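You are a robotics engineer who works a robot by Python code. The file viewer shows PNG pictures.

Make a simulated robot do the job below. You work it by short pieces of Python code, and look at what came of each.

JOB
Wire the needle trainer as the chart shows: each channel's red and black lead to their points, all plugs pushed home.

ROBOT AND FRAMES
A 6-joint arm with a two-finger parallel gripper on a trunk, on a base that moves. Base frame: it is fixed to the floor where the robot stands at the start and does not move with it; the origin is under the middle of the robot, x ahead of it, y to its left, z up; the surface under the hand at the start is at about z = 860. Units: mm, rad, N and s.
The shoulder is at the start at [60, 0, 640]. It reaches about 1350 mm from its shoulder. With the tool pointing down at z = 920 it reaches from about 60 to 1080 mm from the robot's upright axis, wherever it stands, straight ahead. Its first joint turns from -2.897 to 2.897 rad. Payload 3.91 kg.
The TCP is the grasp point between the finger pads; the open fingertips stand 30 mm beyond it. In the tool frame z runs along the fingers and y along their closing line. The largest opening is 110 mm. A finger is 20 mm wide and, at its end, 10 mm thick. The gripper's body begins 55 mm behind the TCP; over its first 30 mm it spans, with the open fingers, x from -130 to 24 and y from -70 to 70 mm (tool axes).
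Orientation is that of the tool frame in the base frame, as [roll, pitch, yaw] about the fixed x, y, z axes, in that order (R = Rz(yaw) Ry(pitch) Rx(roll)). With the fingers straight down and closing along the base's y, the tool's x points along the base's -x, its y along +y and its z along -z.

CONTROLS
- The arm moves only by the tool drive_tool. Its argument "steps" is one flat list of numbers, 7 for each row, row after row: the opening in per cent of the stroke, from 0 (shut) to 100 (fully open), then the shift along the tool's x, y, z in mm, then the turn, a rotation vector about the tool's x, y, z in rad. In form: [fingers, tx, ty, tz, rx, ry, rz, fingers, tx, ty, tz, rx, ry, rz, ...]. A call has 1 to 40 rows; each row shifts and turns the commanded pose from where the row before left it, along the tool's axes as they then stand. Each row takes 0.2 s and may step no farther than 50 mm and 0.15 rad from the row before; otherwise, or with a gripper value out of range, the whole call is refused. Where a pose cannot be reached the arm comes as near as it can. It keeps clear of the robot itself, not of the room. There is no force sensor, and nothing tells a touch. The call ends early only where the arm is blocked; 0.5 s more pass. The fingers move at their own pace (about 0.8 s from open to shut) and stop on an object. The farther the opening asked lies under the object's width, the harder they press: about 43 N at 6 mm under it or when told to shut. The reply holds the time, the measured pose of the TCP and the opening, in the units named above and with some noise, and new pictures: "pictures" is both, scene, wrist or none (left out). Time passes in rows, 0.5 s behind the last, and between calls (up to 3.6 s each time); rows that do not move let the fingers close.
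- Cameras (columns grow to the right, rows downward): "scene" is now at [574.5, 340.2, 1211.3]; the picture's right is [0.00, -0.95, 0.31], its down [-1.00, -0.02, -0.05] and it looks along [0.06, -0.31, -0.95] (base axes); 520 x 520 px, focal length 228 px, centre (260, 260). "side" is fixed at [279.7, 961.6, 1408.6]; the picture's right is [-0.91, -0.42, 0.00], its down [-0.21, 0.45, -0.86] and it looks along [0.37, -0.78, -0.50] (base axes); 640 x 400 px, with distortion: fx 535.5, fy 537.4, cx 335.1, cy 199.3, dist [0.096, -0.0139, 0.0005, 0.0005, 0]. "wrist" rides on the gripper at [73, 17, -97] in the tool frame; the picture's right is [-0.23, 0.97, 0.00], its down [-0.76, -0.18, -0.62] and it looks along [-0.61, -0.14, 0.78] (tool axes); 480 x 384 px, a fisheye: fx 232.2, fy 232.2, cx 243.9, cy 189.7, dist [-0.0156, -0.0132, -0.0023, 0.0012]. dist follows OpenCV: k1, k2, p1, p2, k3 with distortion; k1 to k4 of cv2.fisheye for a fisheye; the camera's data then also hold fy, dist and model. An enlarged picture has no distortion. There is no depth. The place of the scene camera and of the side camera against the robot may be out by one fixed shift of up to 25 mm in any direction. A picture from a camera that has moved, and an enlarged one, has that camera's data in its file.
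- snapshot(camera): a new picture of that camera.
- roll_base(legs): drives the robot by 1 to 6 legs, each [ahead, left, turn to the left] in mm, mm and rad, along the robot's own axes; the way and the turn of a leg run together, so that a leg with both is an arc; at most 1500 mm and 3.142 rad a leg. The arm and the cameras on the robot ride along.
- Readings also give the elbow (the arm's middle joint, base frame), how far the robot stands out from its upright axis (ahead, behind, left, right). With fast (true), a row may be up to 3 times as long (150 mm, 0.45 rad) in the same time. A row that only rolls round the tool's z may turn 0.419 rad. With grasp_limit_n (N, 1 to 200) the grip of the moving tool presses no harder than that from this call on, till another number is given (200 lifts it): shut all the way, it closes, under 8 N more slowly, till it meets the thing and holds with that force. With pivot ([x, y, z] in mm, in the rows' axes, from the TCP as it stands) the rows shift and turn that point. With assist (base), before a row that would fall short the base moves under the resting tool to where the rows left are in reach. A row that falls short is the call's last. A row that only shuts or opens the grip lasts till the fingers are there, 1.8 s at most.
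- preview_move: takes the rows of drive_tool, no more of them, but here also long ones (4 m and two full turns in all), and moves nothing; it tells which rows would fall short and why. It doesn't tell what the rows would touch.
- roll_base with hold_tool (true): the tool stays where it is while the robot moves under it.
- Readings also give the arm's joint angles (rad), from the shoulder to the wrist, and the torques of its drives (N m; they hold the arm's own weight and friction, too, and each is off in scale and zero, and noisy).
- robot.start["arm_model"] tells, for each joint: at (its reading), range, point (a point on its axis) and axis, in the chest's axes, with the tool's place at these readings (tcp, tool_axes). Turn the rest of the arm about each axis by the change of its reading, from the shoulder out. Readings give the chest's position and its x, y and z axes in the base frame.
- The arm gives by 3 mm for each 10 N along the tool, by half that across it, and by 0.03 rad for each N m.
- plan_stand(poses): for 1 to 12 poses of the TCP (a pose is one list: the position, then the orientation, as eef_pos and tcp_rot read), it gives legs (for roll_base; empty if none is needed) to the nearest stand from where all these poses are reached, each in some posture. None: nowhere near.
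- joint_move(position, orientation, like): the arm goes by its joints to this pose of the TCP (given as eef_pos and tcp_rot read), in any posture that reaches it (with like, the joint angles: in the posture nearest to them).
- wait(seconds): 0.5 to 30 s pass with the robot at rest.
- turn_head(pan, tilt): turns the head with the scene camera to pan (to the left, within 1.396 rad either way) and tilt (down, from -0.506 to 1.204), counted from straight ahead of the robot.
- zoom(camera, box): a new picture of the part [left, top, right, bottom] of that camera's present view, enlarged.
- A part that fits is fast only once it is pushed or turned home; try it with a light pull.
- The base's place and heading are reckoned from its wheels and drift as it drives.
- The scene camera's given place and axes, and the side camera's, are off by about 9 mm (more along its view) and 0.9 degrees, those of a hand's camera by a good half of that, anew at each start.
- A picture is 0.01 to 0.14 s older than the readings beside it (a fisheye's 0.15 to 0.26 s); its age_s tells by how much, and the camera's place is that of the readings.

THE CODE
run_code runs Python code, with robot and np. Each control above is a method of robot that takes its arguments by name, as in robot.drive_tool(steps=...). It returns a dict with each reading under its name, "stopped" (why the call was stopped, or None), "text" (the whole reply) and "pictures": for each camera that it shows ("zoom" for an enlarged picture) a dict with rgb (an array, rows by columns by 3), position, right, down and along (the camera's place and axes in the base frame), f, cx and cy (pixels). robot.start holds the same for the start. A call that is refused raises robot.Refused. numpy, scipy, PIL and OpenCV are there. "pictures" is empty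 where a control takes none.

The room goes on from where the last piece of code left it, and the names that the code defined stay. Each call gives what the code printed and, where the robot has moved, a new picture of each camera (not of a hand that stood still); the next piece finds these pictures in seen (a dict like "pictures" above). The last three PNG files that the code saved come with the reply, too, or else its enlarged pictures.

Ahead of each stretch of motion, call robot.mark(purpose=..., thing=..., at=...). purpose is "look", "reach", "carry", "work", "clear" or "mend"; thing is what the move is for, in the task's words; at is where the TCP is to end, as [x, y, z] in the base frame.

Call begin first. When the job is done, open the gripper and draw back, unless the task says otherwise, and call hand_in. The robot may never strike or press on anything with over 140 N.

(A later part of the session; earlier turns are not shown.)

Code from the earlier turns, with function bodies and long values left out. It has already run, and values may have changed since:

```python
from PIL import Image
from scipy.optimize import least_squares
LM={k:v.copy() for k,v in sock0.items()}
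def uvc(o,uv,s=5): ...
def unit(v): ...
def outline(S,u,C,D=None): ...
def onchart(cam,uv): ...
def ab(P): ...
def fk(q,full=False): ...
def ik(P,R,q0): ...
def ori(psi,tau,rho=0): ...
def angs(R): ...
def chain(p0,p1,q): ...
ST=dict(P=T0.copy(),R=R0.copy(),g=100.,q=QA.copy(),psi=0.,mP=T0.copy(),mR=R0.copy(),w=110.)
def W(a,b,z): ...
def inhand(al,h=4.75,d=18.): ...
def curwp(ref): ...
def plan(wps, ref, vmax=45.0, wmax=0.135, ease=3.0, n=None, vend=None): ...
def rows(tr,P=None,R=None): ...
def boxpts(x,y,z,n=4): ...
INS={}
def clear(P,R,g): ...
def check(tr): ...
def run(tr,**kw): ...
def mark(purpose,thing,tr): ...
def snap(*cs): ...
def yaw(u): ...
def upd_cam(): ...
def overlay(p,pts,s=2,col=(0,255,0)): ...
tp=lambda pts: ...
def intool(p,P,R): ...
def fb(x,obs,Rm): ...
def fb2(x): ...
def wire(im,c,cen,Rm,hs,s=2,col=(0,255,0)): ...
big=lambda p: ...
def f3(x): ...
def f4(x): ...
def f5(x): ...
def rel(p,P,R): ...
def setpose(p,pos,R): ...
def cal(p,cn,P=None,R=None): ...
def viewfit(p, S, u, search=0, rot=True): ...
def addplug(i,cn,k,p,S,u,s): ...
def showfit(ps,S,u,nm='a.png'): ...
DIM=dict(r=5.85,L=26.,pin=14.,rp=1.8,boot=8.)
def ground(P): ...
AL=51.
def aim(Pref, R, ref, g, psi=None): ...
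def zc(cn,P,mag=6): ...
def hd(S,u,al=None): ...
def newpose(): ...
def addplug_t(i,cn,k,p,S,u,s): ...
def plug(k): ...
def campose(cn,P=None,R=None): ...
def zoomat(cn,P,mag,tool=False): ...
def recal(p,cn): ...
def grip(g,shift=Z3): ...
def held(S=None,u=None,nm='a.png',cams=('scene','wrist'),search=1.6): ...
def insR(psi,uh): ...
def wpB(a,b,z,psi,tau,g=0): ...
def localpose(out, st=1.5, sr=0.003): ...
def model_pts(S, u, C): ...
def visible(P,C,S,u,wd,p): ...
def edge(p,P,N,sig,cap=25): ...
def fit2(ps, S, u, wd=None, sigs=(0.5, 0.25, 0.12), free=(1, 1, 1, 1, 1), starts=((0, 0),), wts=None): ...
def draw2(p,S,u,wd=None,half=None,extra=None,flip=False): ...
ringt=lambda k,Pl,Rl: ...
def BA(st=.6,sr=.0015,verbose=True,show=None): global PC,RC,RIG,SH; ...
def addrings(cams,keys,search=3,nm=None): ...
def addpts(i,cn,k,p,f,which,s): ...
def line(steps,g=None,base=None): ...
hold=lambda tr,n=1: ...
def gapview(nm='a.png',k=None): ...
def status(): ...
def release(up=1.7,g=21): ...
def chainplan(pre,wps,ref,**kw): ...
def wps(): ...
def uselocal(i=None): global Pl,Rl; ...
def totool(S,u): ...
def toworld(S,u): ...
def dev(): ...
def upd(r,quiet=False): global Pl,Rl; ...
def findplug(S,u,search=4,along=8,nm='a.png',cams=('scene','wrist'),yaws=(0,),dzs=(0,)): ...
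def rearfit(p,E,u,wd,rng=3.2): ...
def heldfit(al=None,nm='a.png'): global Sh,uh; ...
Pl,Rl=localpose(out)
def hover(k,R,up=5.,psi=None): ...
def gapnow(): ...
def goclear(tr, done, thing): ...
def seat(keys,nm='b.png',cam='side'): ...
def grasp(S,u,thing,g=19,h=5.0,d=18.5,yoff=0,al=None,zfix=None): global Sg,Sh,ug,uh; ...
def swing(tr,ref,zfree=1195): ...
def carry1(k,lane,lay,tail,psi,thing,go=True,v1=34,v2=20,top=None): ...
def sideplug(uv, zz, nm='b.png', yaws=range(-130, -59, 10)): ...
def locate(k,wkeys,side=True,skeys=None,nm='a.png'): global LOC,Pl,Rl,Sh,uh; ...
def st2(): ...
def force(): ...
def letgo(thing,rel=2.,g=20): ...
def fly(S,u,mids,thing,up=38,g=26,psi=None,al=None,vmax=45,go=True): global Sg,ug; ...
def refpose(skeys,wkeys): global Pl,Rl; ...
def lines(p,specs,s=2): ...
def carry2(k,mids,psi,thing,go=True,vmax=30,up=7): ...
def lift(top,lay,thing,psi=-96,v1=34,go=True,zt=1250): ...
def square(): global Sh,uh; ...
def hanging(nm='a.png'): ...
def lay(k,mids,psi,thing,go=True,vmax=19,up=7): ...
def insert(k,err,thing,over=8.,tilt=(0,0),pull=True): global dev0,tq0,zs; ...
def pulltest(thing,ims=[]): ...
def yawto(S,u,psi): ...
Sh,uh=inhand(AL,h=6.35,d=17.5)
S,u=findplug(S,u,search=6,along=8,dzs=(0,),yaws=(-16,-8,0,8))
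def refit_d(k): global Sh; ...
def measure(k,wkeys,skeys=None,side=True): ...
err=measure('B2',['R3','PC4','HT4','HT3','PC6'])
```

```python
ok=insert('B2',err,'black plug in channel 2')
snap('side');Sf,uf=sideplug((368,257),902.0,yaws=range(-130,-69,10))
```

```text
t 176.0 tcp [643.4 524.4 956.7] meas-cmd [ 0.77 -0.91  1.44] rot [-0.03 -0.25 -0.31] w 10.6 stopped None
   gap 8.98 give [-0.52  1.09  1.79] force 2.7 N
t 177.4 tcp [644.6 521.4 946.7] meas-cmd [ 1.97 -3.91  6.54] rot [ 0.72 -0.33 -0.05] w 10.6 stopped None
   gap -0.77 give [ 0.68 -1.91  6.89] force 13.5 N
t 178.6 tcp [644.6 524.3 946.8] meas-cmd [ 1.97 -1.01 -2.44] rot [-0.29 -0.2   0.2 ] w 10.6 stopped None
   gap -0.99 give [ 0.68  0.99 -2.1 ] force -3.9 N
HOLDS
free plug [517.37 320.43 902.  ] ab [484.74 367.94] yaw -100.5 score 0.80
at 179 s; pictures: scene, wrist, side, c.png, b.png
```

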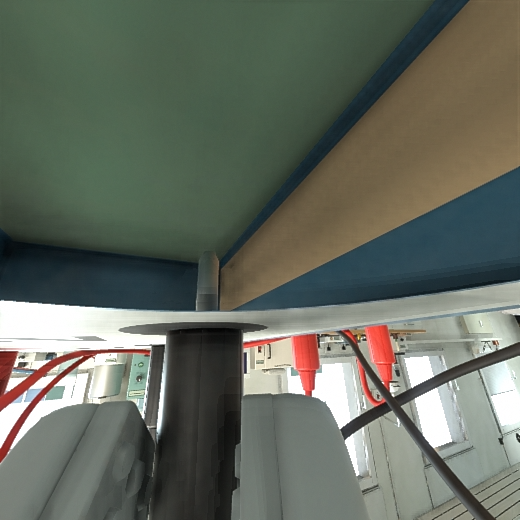

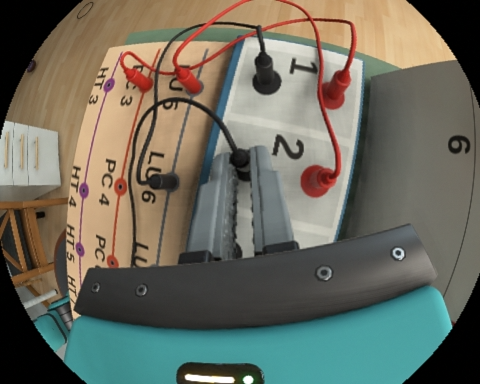

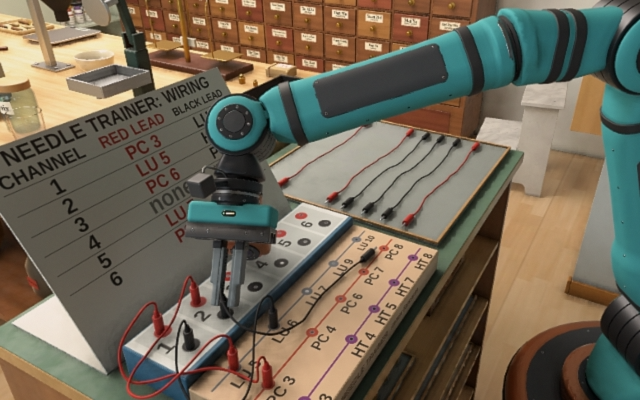

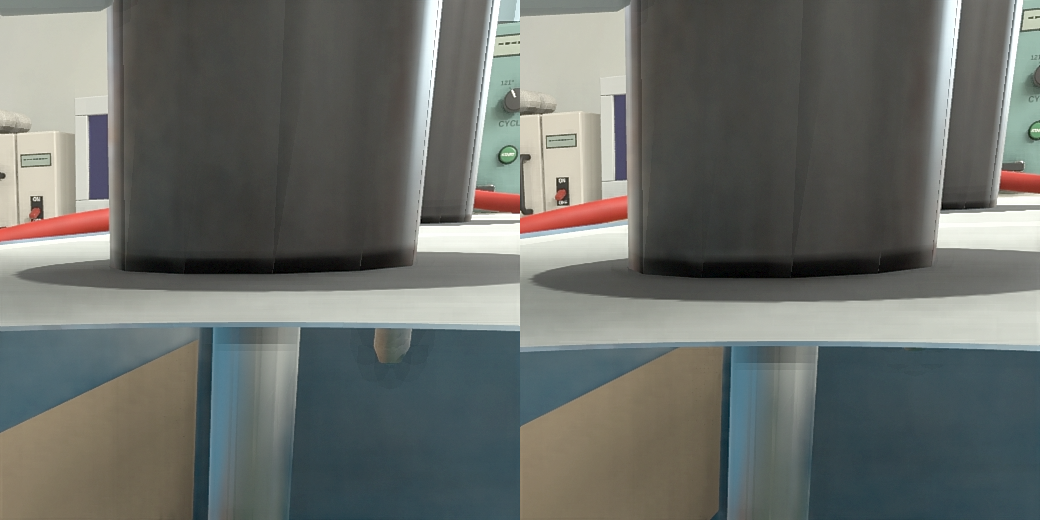

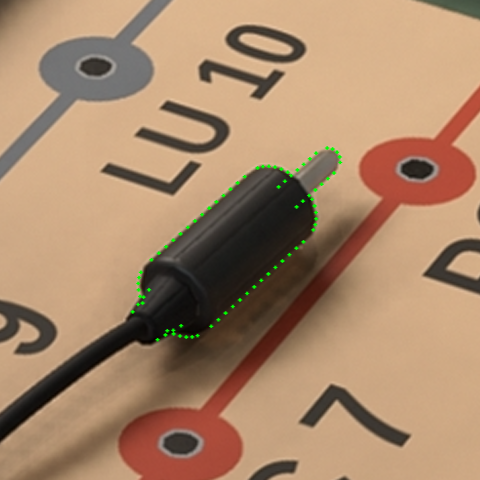

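```python
INS['B2']=1;letgo('black plug in channel 2')
tr=fly(Sf,uf,[wpB(540,480,1010,-80,0,24)],'other plug of the black lead of channel 2',up=32,psi=-92)
snap('scene','wrist');refpose(['LU10','LU9','PC8','HT8'],['PC6','HT7','LU9'])
S,u=findplug(Sf,uf,search=3,along=4,yaws=(-3,0,3))
```

```text
t 180.4 tcp [647.4 509.8 983.5] meas-cmd [ 0.98 -3.6  -1.36] rot [ 0.05 -0.13  0.11] w 22.8 stopped None
17 rows; max step 26.3 mm 0.134 rad; joint margin 0.06 at (14, 4); max dq 0.14 {'body': (75.1, 14), 'head': (58.9, 0), 'cam': (28.5, 16), 'wrist': (81.7, 16), 'fing': (21.7, 0)}
t 184.1 tcp [520.7 355.5 956.4] meas-cmd [ 1.59 -2.43  0.75] rot [ 0.12 -0.03  0.03] w 27.4 stopped None
[('s', 'LU10', [-0.3, -1.6]), ('s', 'LU9', [-0.1, -1.7]), ('s', 'PC8', [-0.2, -1.6]), ('s', 'HT8', [-0.3, -1.6]), ('w', 'HT7', [-1.0, -1.1]), ('w', 'LU9', [0.0, -1.1])]
local corr [-0.06  1.43 -0.02] [ 0.04 -0.18  0.11] res [0.4 0.8 0.5 0.9 7.5 1.9]
plug [517.22 320.39 902.  ] ab [484.59 367.88] yaw -100.5 pitch -0.0 score 0.83 mid z 902.01 | h -27.65 d 19.77 y -0.17 pitch 0.2 yaw -8.6
at 184 s; pictures: scene, wrist, side, a.png
```

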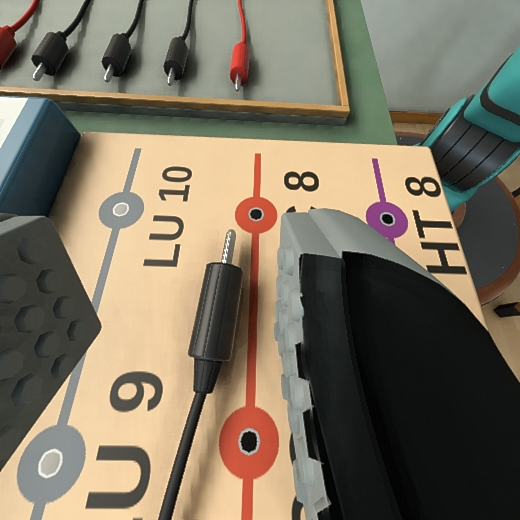

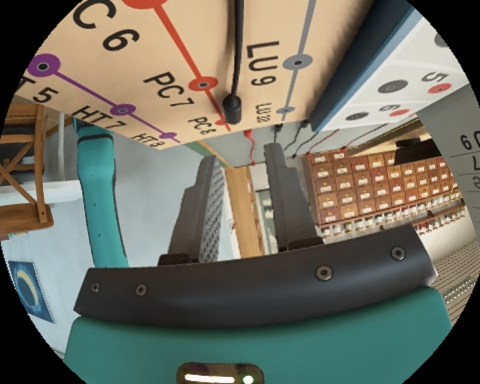

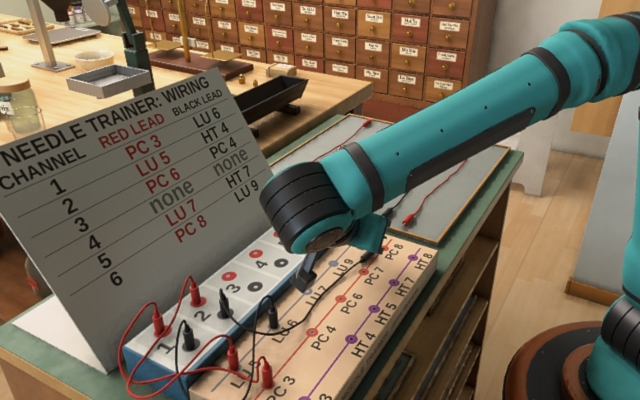

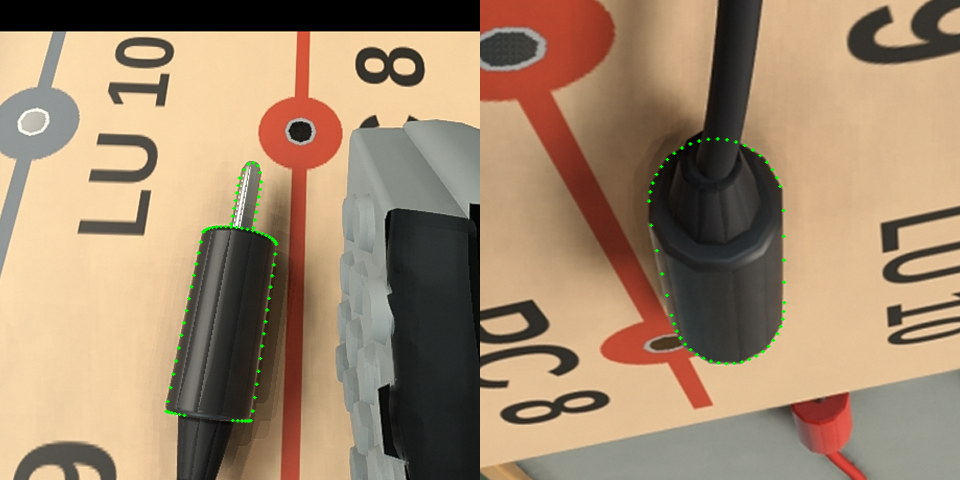

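```python
grasp(*yawto(S,u,-94),'other plug of the black lead of channel 2',g=18,h=4.7);square()
Image.open('a.png').save('b.png')
assert 9.8<ST['w']<11.6
tr=carry2('HT4',[(468,425,1015,-93,-15),(435,565,1085,-97,30),(380,660,1030,-97,None),(380,630,968,-97,None),(415,570,938,-97,None)],-97,'black lead of channel 2 to HT 4')
err=measure('HT4',['HT3','PC4','B3','R3','LU7'])
```

```text
6 rows; max step 9.0 mm 0.017 rad; joint margin 0.06 at (1, 4); max dq 0.02 {'body': (42.3, 5), 'head': (93.6, 5), 'cam': (17.1, 5), 'wrist': (50.9, 5), 'fing': (0.1, 5)}
t 187.0 tcp [520.5 354.4 923.5] meas-cmd [ 0.43 -2.18  0.26] rot [-0.33  0.07  0.31] w 9.9 stopped None
rear h 6.39 d 18.50 y -0.13 pitch -0.0 yaw 0.0 0.88 
held h 6.56 d 17.00 y 0.21 pitch 0.1 yaw 0.9 0.90
28 rows; max step 29.7 mm 0.134 rad; joint margin 0.08 at (1, 4); max dq 0.10 {'body': (46.3, 0), 'head': (32.0, 27), 'cam': (19.3, 0), 'wrist': (55.1, 0), 'fing': (3.7, 0)}
t 192.7 tcp [473.3 481.8 950.5] meas-cmd [ 1.4  -1.73 -0.48] rot [-0.45 -0.12  0.22] w 9.9 stopped None
axial -0.50 lateral 0.45 score 1.04
[('s', 'HT4', [1.4, 1.6]), ('w', 'HT3', [1.2, 0.2]), ('w', 'PC4', [1.4, 0.2]), ('w', 'B3', [1.5, 0.2]), ('w', 'R3', [1.4, 0.2]), ('w', 'LU7', [1.5, 0.2])]
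local corr [-1.03 -0.69 -0.63] [ 0.29 -0.05  0.08] res [1.1 0.9 2.2 0.2 0.7 1.2]
side score 1.03
scene 1.06 rear 0.90 joint: h 6.61 d 16.38 y 0.30 pitch 0.5 yaw 0.9 res [0.8 0.6 0.1 0.5 0.6]
tip-socket [ 0.67 -0.46  6.33] axis deg [ 1.03 -0.42]
at 193 s; pictures: scene, wrist, side, b.png, a.png
```

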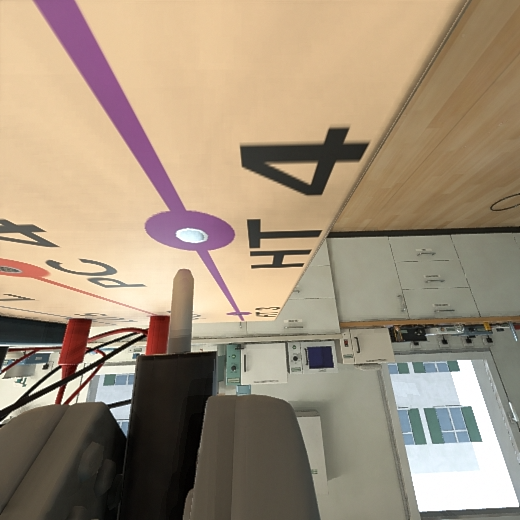

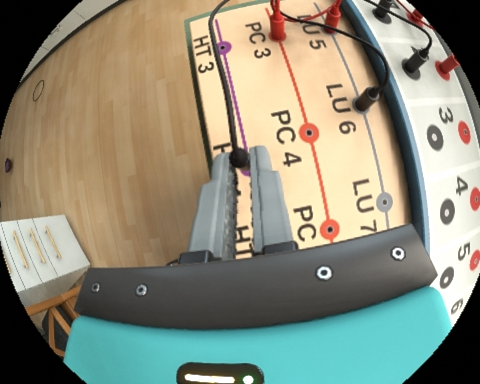

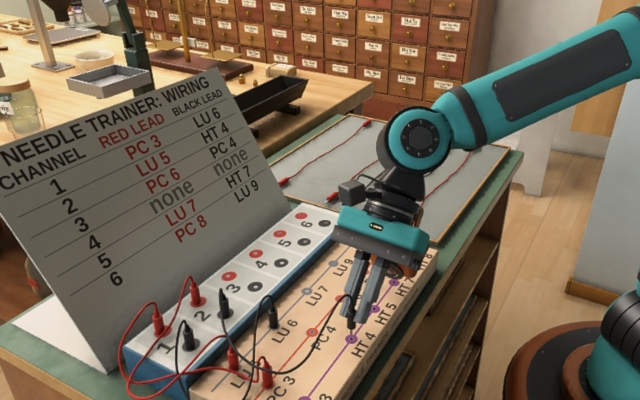

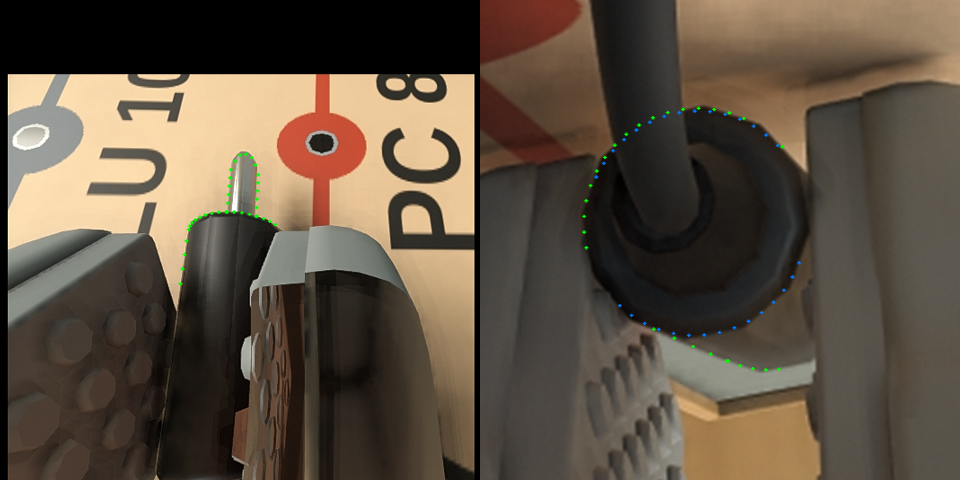

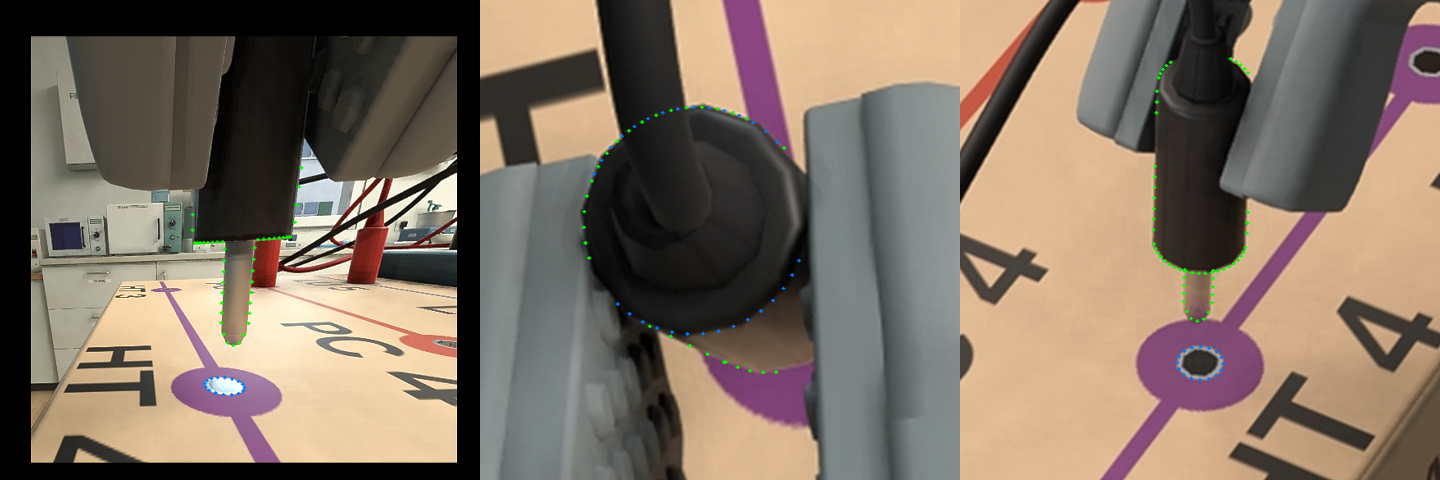

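```python
ok=insert('HT4',err,'black plug in HT 4',tilt=(.6,0))
if ok:
    INS['HT4']=1;letgo('black plug in HT 4')
    S,u=plug('f7')
    tr=fly(S,u,[wpB(445,400,1005,-97,20,24),wpB(510,70,990,-96,-32,26)],'plug of the black lead for channel 3')
    snap('scene','wrist','side');seat(['B2','HT4'])
    S,u=findplug(S,u,search=4,along=5)
```

```text
t 194.4 tcp [471.9 480.3 938.3] meas-cmd [ 0.17 -3.69  0.63] rot [ 0.17 -0.44  0.06] w 9.9 stopped None
   gap 8.43 give [-1.22 -1.96  1.1 ] force 1.7 N
t 196.0 tcp [472.1 480.7 930.1] meas-cmd [ 0.37 -3.29  7.53] rot [ 1.01 -0.19 -0.11] w 9.9 stopped None
   gap 0.52 give [-1.02 -1.56  8.  ] force 15.7 N
t 197.1 tcp [470.9 480.7 930.1] meas-cmd [-0.83 -3.29 -2.68] rot [-0.2  -0.12 -0.18] w 9.9 stopped None
   gap 0.09 give [-2.22 -1.56 -2.2 ] force -4.1 N
HOLDS
t 198.9 tcp [470.5 468.1 967.8] meas-cmd [ 0.23 -3.31 -0.45] rot [-0.15 -0.22 -0.14] w 22.0 stopped None
22 rows; max step 43.9 mm 0.132 rad; joint margin 0.34 at (11, 4); max dq 0.12 {'body': (81.1, 19), 'head': (55.2, 0), 'cam': (55.9, 21), 'wrist': (122.3, 21), 'fing': (22.5, 0)}
t 204.2 tcp [ 514.4 -188.2  930.9] meas-cmd [ 0.32 -1.45 -0.37] rot [-0.07 -0.23  0.09] w 28.8 stopped None
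B2 shoulder above ring -0.6 (side -0.0, score 0.67)
HT4 shoulder above ring -0.6 (side -0.2, score 0.85)
plug [ 509.88 -223.3   871.44] ab [ 528.72 -174.06] yaw -96.1 pitch 1.9 score 0.56 mid z 870.95 | h -33.31 d 18.29 y -1.21 pitch 1.8 yaw -0.5
at 204 s; pictures: scene, wrist, side, c.png, b.png, a.png
```

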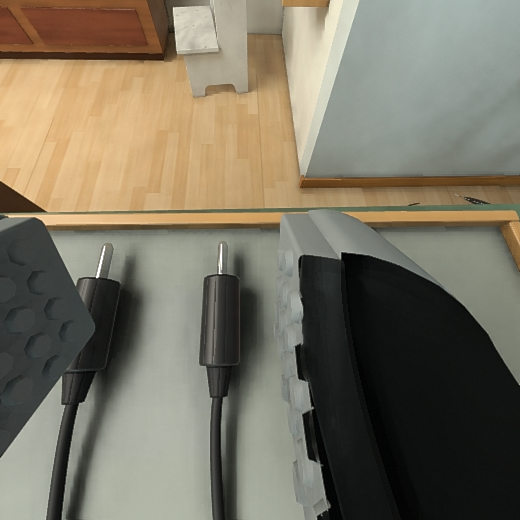

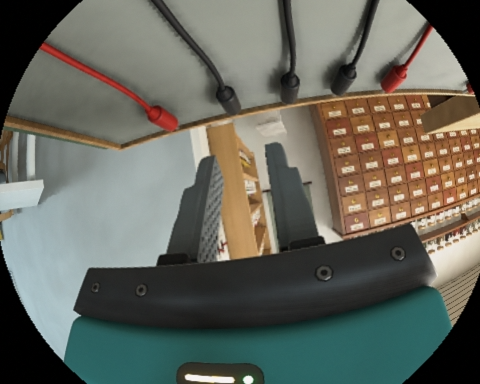

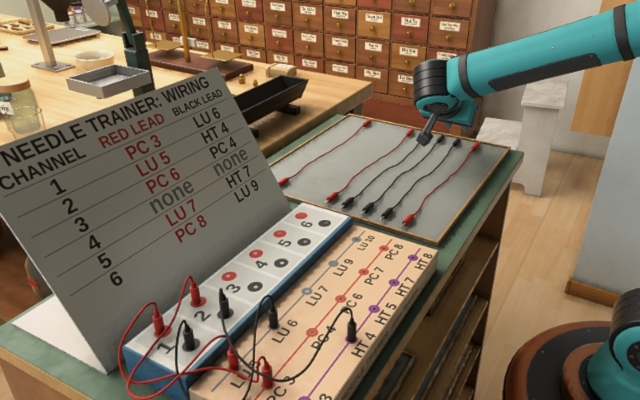

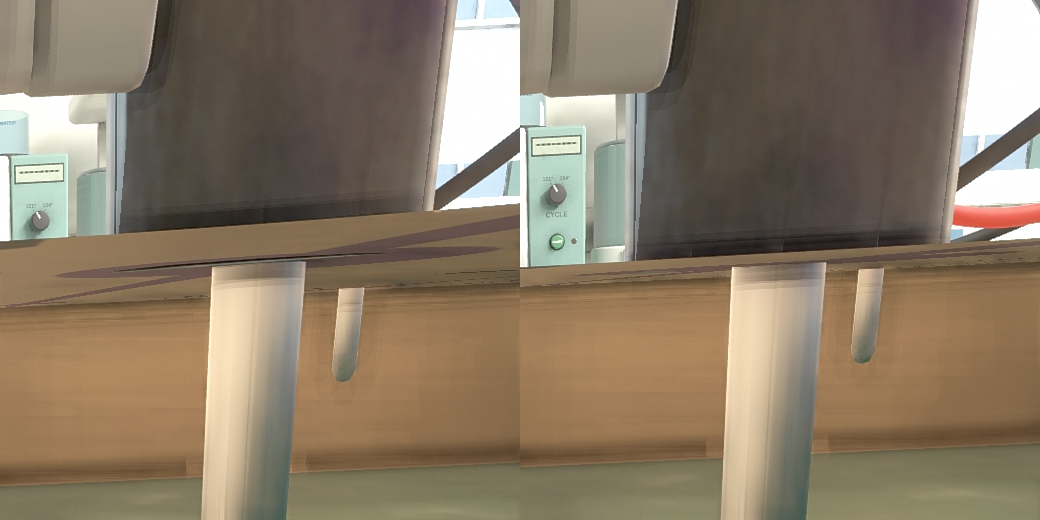

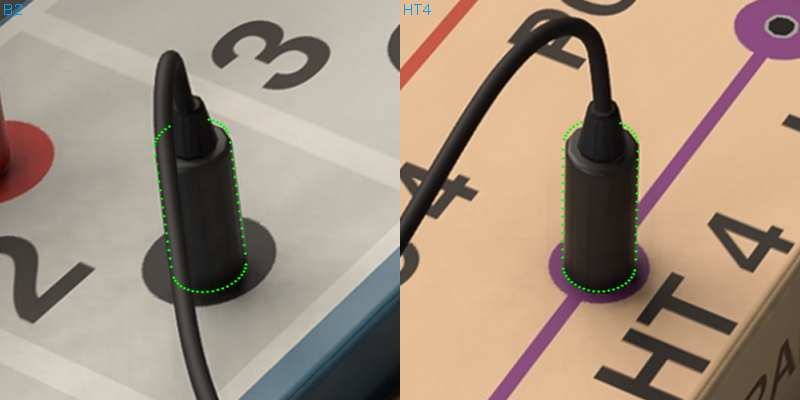

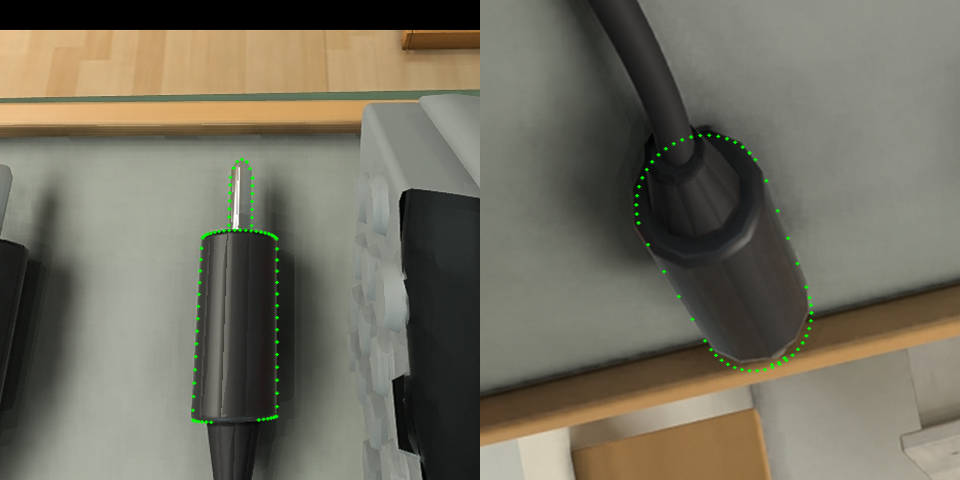

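```python
grasp(S,u,'plug of the black lead for channel 3',g=18);square()
assert 9.7<ST['w']<11.6
tr=lift([(529,-100,1005,-97,-38),(528,30,1130,-98,-10),(520,160,1200,-98,20),(495,255,1245,-97,36)],(480,318),'black lead for channel 3')
```

```text
6 rows; max step 10.7 mm 0.005 rad; joint margin 0.38 at (5, 2); max dq 0.02 {'body': (42.6, 5), 'head': (93.8, 5), 'cam': (17.7, 5), 'wrist': (83.9, 5), 'fing': (0.1, 5)}
t 206.9 tcp [ 515.5 -188.4  892.8] meas-cmd [ 2.17 -1.86 -0.17] rot [-0.24  0.38  0.01] w 9.9 stopped None
rear h 6.77 d 18.50 y 0.14 pitch -0.0 yaw 0.0 0.93 
held h 6.65 d 19.12 y -0.06 pitch 0.3 yaw -0.4 0.71
26 rows; max step 33.2 mm 0.124 rad; joint margin 0.21 at (14, 4); max dq 0.12 {'body': (45.4, 0), 'head': (96.5, 0), 'cam': (20.4, 0), 'wrist': (86.6, 0), 'fing': (2.9, 0)}
t 212.7 tcp [ 505.4  250.9 1284.9] meas-cmd [-0.28 -0.27 -1.13] rot [-0.01  0.16  0.13] w 10.0 stopped None
at 213 s; pictures: scene, wrist, side, a.png
```

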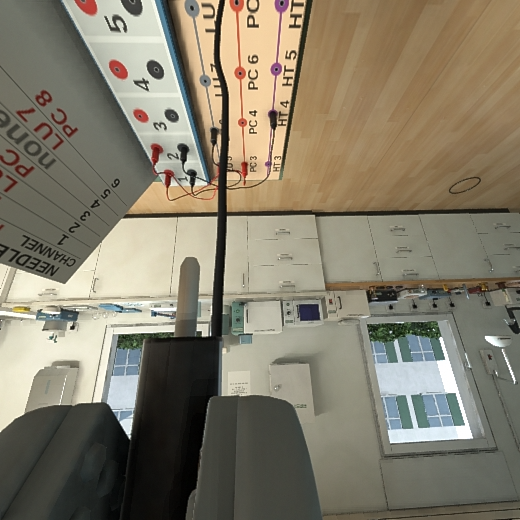

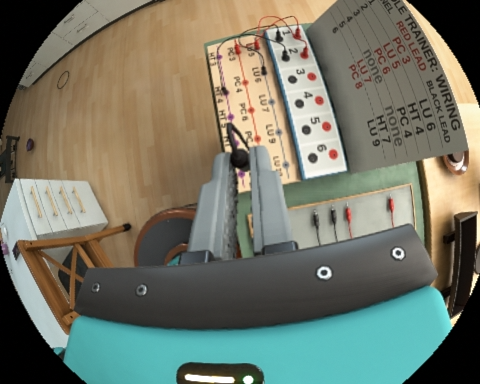

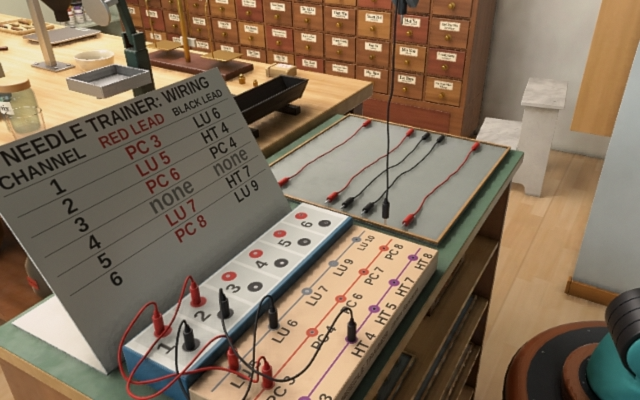

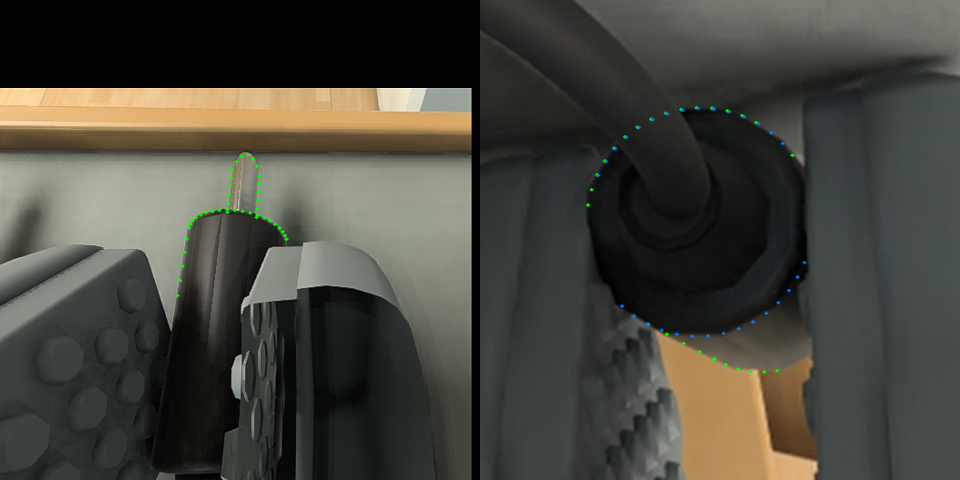

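```python
snap('side','wrist');hanging();
```

```text
hand [ 479.61  317.69 1248.87]
at 213 s; pictures: a.png
```

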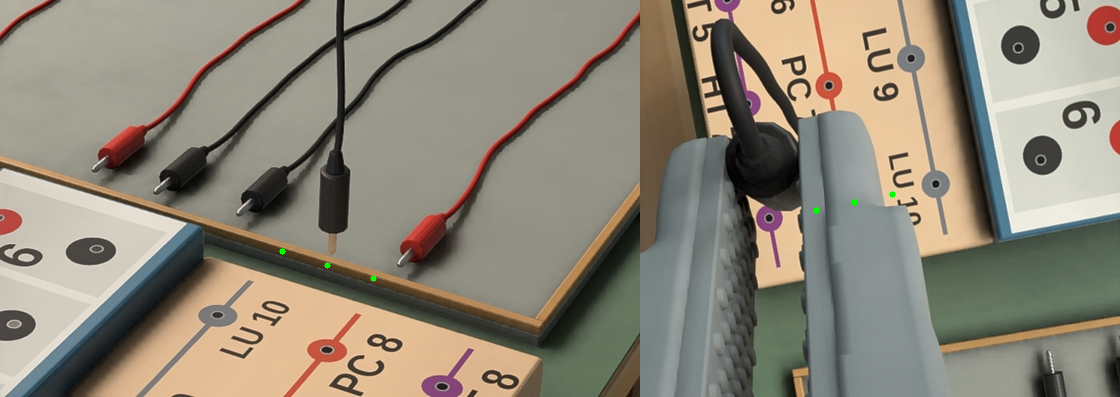

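```python
tr=lay('B3',[(481,329,1212,-96),(472,375,1160,-94),(472,432,1100,-90),(497,495,1028,-82),(560,525,962,-74)],-72,'black lead to the black socket of channel 3')
err=measure('B3',['R3','PC4','PC6','HT5','LU7'])
```

```text
29 rows; max step 18.8 mm 0.030 rad; joint margin 0.43 at (0, 4); max dq 0.04 {'body': (72.6, 26), 'head': (35.6, 26), 'cam': (150.9, 26), 'wrist': (72.0, 28), 'fing': (28.3, 26)}
t 219.5 tcp [637.5 458.8 968.4] meas-cmd [-0.35 -0.81 -0.04] rot [-0.31  0.08 -0.26] w 10.0 stopped None
axial -0.50 lateral -0.30 score 0.89
[('s', 'B3', [0.2, 2.3]), ('w', 'R3', [0.4, -0.4]), ('w', 'PC4', [-0.5, -0.3]), ('w', 'PC6', [-0.8, -0.5]), ('w', 'HT5', [-1.1, -0.7]), ('w', 'LU7', [-0.2, -0.7])]
local corr [-0.41  0.4  -1.63] [0.07 0.02 0.01] res [0.6 1.9 0.9 1.2 0.1 0.5]
side score 0.93
scene 0.87 rear 1.04 joint: h 7.01 d 18.26 y -0.08 pitch 2.0 yaw -0.6 res [3.2 0.7 0.5 2.5 2.2]
tip-socket [-0.46 -1.64  7.24] axis deg [-0.02 -2.05]
at 220 s; pictures: scene, wrist, side, a.png
```

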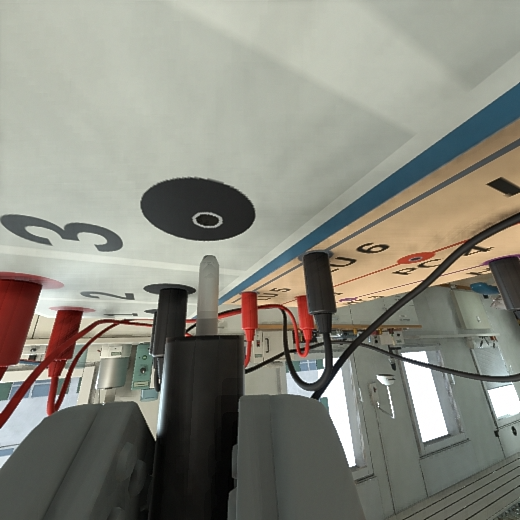

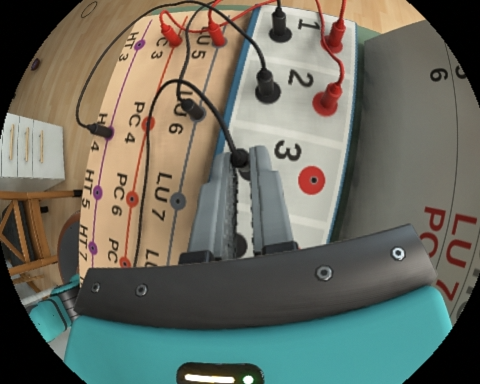

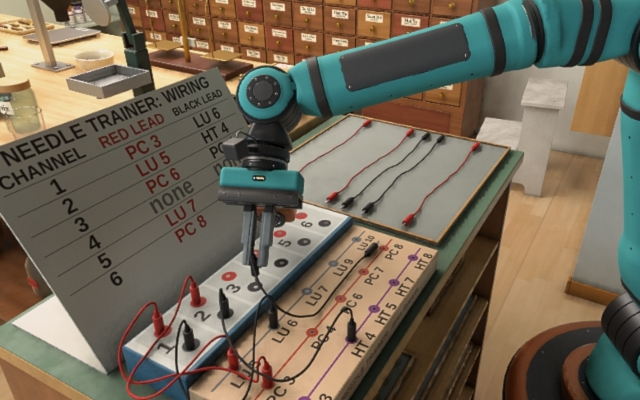

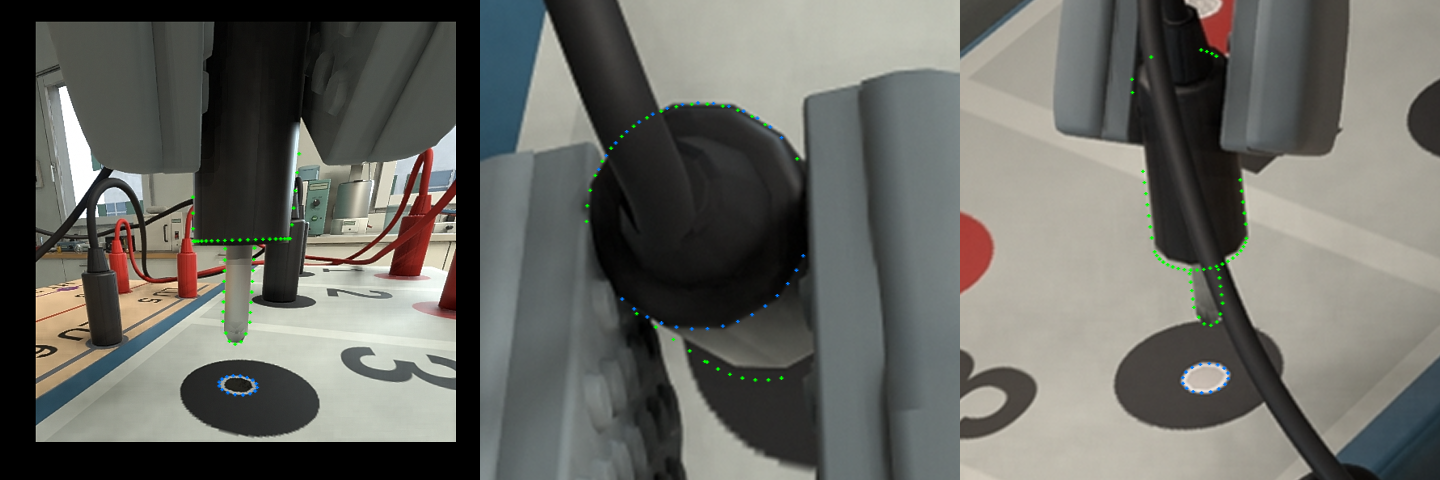

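```python
def wristtilt(p,E,u,wd):
    # shoulder outline in the wrist view gives the tilt in the hand
    e2=np.cross([0,1.,0],u);best=[]
    for t in np.arange(-.08,.081,.004):
        uu=unit(u+e2*t);S=E+uu*25.7;P,N=model_pts(S,uu,p['position']);m=visible(P,p['position'],S,uu,wd,p)&((P-S)@uu>-12)&((P-S)@uu<.3)&((P-S)@e2<-2)
        best.append((edge(p,P[m],N[m],.12) if m.sum()>3 else 0,t))
    s,t=max(best);return unit(u+e2*t),s
def locate(k,wkeys,side=True,skeys=None,nm='a.png'):
    global Sh,uh,Pl,Rl,LOC
    out=addrings(['scene'],skeys or [k])+addrings(['wrist'],wkeys);print([(o[0][0],o[1],o[4][:2].round(1).tolist()) for o in out])
    out=[(c,kk,d,s*(1 if (c,kk)==('scene',k) else 2),q) for c,kk,d,s,q in out];Pl,Rl=localpose(out)
    ps=held(Sh,uh);ps[0]=intool(cal(ps[0],'scene',Pl,Rl),Pl,Rl)
    E,se,cp=rearfit(ps[1],Sh-uh*25.7,uh,ST['w'],rng=1.2);uw,sw=wristtilt(ps[1],E,uh,ST['w']);Sw=E+uw*25.7;print('wrist only:',hd(Sw,uw),'rear %.2f tilt %.2f'%(se,sw))
    P,N=model_pts(Sw,uw,ps[0]['position']);m=visible(P,ps[0]['position'],Sw,uw,ST['w'],ps[0]);e1=np.array([0,1.,0])
    s,d,y=max((edge(ps[0],P[m]+uw*d+e1*y,N[m],.15),d,y) for d in np.arange(-2,2.01,.15) for y in np.arange(-.9,1,.15))
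    f0=fit2(ps[:1],Sw+uw*d+e1*y,uw,ST['w'],free=(1,1,0,1,0),sigs=(.15,))
    ob=[(ps[0],f0[0],0,.12),(ps[0],f0[0]+f0[1]*DIM['pin'],DIM['pin'],.12),(ps[1],E,-25.7,.1),(ps[1],Sw,0,.2)]
    Sh,uh=f0[0],unit([uw[0],f0[1][1],uw[2]]);print('hand cameras only: tip-socket',Pl+Rl@(Sh+uh*DIM['pin'])-LM[k])
    if side:
        pz=intool(zc('side',LM[k]+[0,0,20]),Pl,Rl);f2=fit2([pz],Sh,uh,ST['w'],free=(1,1,1,0,0),starts=((0,0),(-.8,0),(.8,0),(0,.8),(0,-.8)));ps.append(pz)
        v=unit(Sh-pz['position']);dd=f2[0]-Sh;dd-=v*(dd@v);print('side score %.2f offset'%f2[2],Rl@dd)
        ob+=[(pz,f2[0],0,.4),(pz,f2[0]+f2[1]*DIM['pin'],DIM['pin'],.4)]
    e1=unit(np.array([0,1.,0])-uh*uh[1]);e2=np.cross(e1,uh);mk=lambda x:(Sh+x[:3],unit(uh+e1*x[3]+e2*x[4]))
    def f(x):
        S,u=mk(x);r=[np.cross(S+u*t-p['position'],unit(Q-p['position']))/s for p,Q,t,s in ob]
        return np.r_[np.ravel(r),x[:3]@e2/.5,u[1]/.01,(S-u*19)[1]/.4,x[4]/.02]
    o=least_squares(f,np.zeros(5),loss='soft_l1',f_scale=2);Sh,uh=mk(o.x)
    print('scene %.2f'%f0[2],'joint:',hd(Sh,uh),'res',np.linalg.norm(o.fun[:-4].reshape(-1,3),axis=1).round(1))
    tip=Pl+Rl@(Sh+uh*DIM['pin']);print('tip-socket',tip-LM[k],'axis deg',np.degrees((Rl@uh)[:2]))
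    Image.fromarray(np.hstack([draw2(p,Sh,uh,ST['w'],extra=ringt(k,Pl,Rl) if j!=1 else cp,flip=j==0) for j,p in enumerate(ps)])).save(nm)
    return tip-LM[k]
def measure(k,wkeys,skeys=None,side=True):
    snap('scene','wrist','side');return locate(k,wkeys,skeys=skeys,side=side)
Sh,uh=inhand(AL,h=6.65,d=18.7);err=measure('B3',['R3','PC4','PC6','HT5','LU7'])
```

```text
[('s', 'B3', [0.2, 2.3]), ('w', 'R3', [0.4, -0.4]), ('w', 'PC4', [-0.5, -0.3]), ('w', 'PC6', [-0.8, -0.5]), ('w', 'HT5', [-1.1, -0.7]), ('w', 'LU7', [-0.2, -0.7])]
local corr [-0.41  0.4  -1.63] [0.07 0.02 0.01] res [0.6 1.9 0.9 1.2 0.1 0.5]
wrist only: h 6.74 d 18.70 y 0.06 pitch 0.9 yaw 0.0 rear 1.02 tilt 1.08
hand cameras only: tip-socket [-0.57 -0.8   6.8 ]
side score 0.91 offset [ 0.05 -0.93  1.03]
scene 0.89 joint: h 6.84 d 18.57 y -0.04 pitch 1.4 yaw -0.5 res [1.1 0.2 0.2 1.6 2.9 3. ]
tip-socket [-0.51 -1.13  6.93] axis deg [-0.1  -1.38]
at 220 s; pictures: a.png
```

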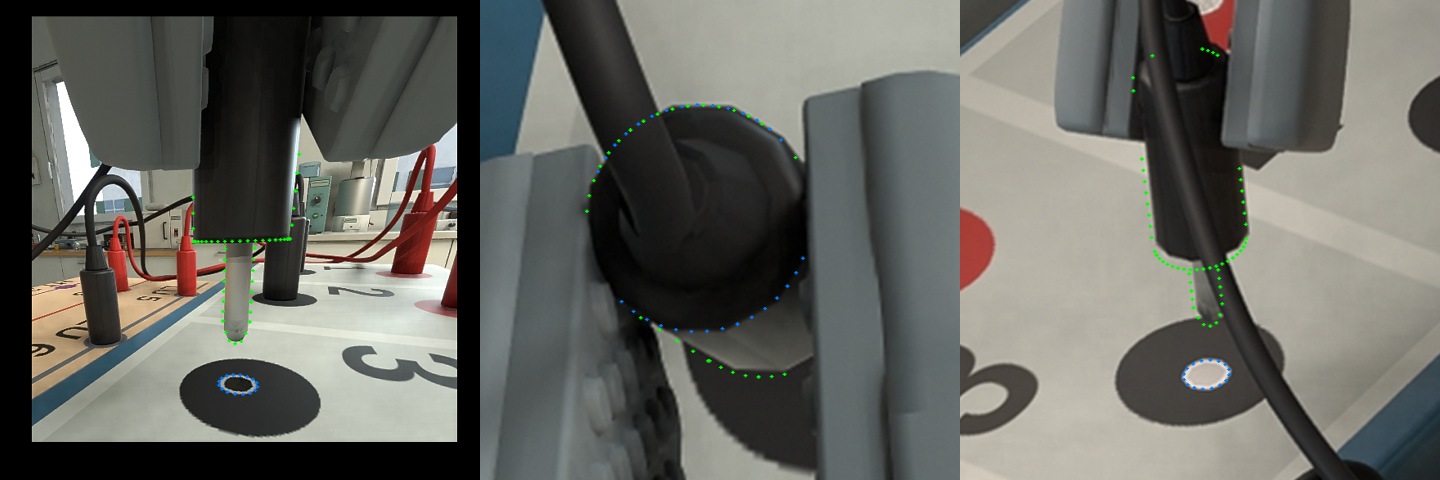

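```python
ok=insert('B3',np.array([-.5,-1.35,7.1]),'black plug in channel 3',tilt=(0,-.8))
snap('side');Sf,uf=sideplug((372,249),902.0,yaws=range(-130,-69,10))
```

```text
t 221.1 tcp [638.6 459.  955.1] meas-cmd [ 0.25 -1.27  1.03] rot [-0.01  0.39  0.17] w 10.0 stopped None
   gap 8.30 give [ 0.6  -0.46  1.06] force 2.3 N
t 222.6 tcp [639.2 457.8 946.1] meas-cmd [ 0.85 -2.47  7.13] rot [0.51 0.29 0.18] w 10.0 stopped None
   gap -0.54 give [ 1.2  -1.66  7.16] force 13.5 N
t 223.7 tcp [638.3 459.3 945.6] meas-cmd [-0.05 -0.97 -2.74] rot [-0.28  0.3   0.17] w 10.0 stopped None
   gap -1.30 give [ 0.3  -0.16 -2.7 ] force -1.8 N
HOLDS
free plug [520.19 303.74 902.  ] ab [489.12 351.58] yaw -95.7 score 0.76
at 224 s; pictures: scene, wrist, side, c.png, b.png
```

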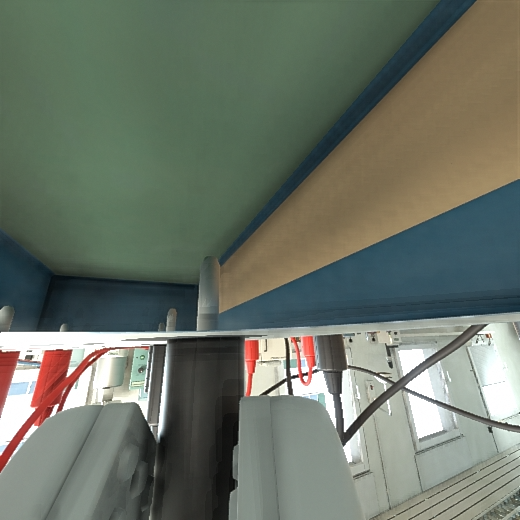

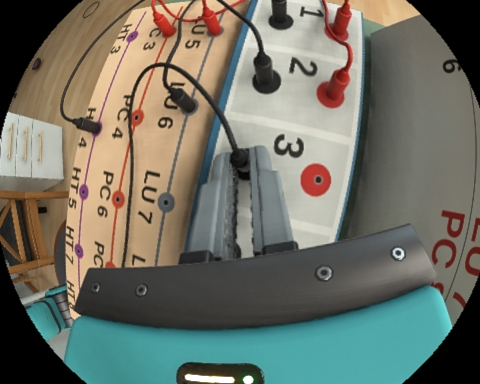

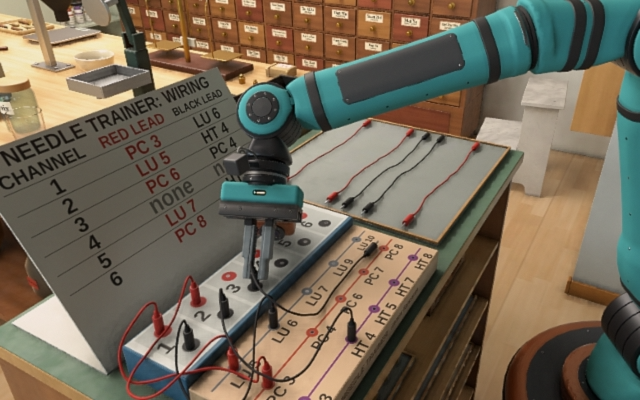

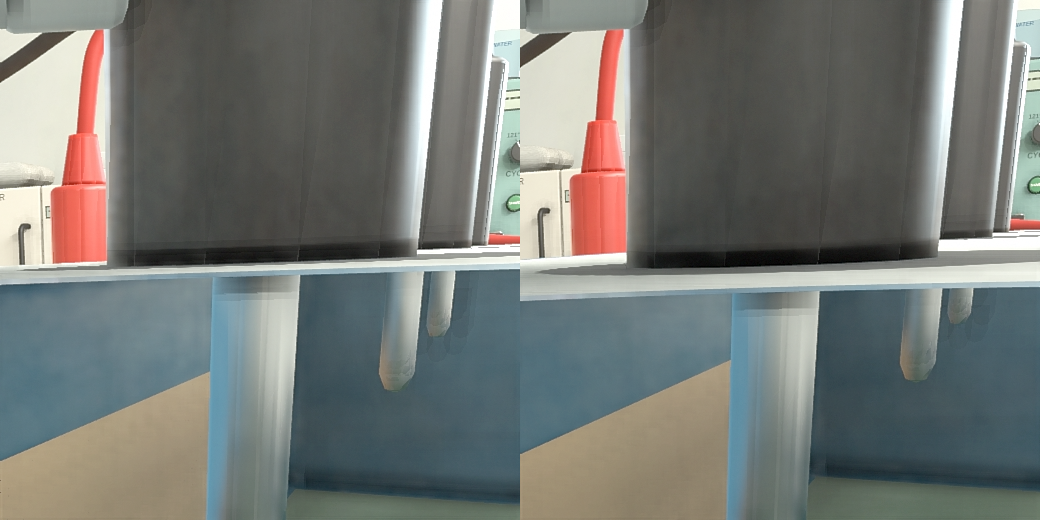

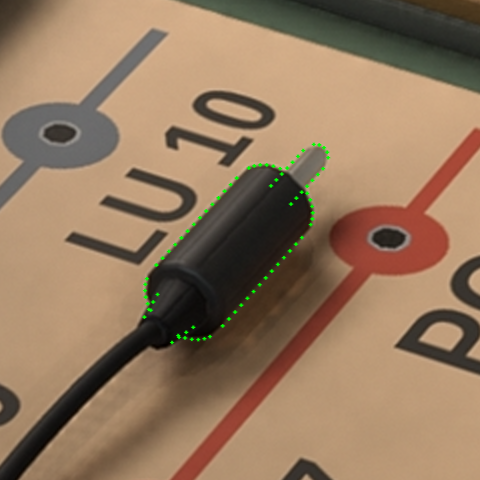

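```python
INS['B3']=1;letgo('black plug in channel 3')
tr=fly(Sf,uf,[wpB(540,445,1005,-80,0,24)],'other plug of the black lead of channel 3',up=32,psi=-93)
snap('scene','wrist');refpose(['LU10','LU9','PC8','HT8','PC7'],['HT7','LU9'])
S,u=findplug(Sf,uf,search=2.4,along=3)
```

```text
t 225.6 tcp [642.6 447.1 982.9] meas-cmd [ 0.4  -0.89 -0.74] rot [-0.31 -0.17  0.14] w 22.0 stopped None
18 rows; max step 20.8 mm 0.126 rad; joint margin 0.07 at (15, 4); max dq 0.13 {'body': (75.1, 15), 'head': (55.2, 0), 'cam': (37.9, 17), 'wrist': (77.7, 0), 'fing': (21.2, 0)}
t 229.4 tcp [524.1 339.  956.2] meas-cmd [ 1.55 -2.21  0.55] rot [-0.16  0.1  -0.2 ] w 28.1 stopped None
[('s', 'LU10', [0.5, -0.4]), ('s', 'PC8', [0.6, -0.3]), ('s', 'HT8', [2.2, -1.8]), ('w', 'HT7', [0.5, 0.6]), ('w', 'LU9', [1.1, 0.2])]
local corr [-0.77  1.08  0.67] [-0.31  0.02 -0.19] res [ 1.3  3.9  9.8 10.2  4.3]
plug [519.88 304.3  902.76] ab [488.76 352.11] yaw -96.3 pitch 0.3 score 0.82 mid z 902.68 | h -27.71 d 18.46 y -0.46 pitch -0.2 yaw -2.9
at 229 s; pictures: scene, wrist, side, a.png
```

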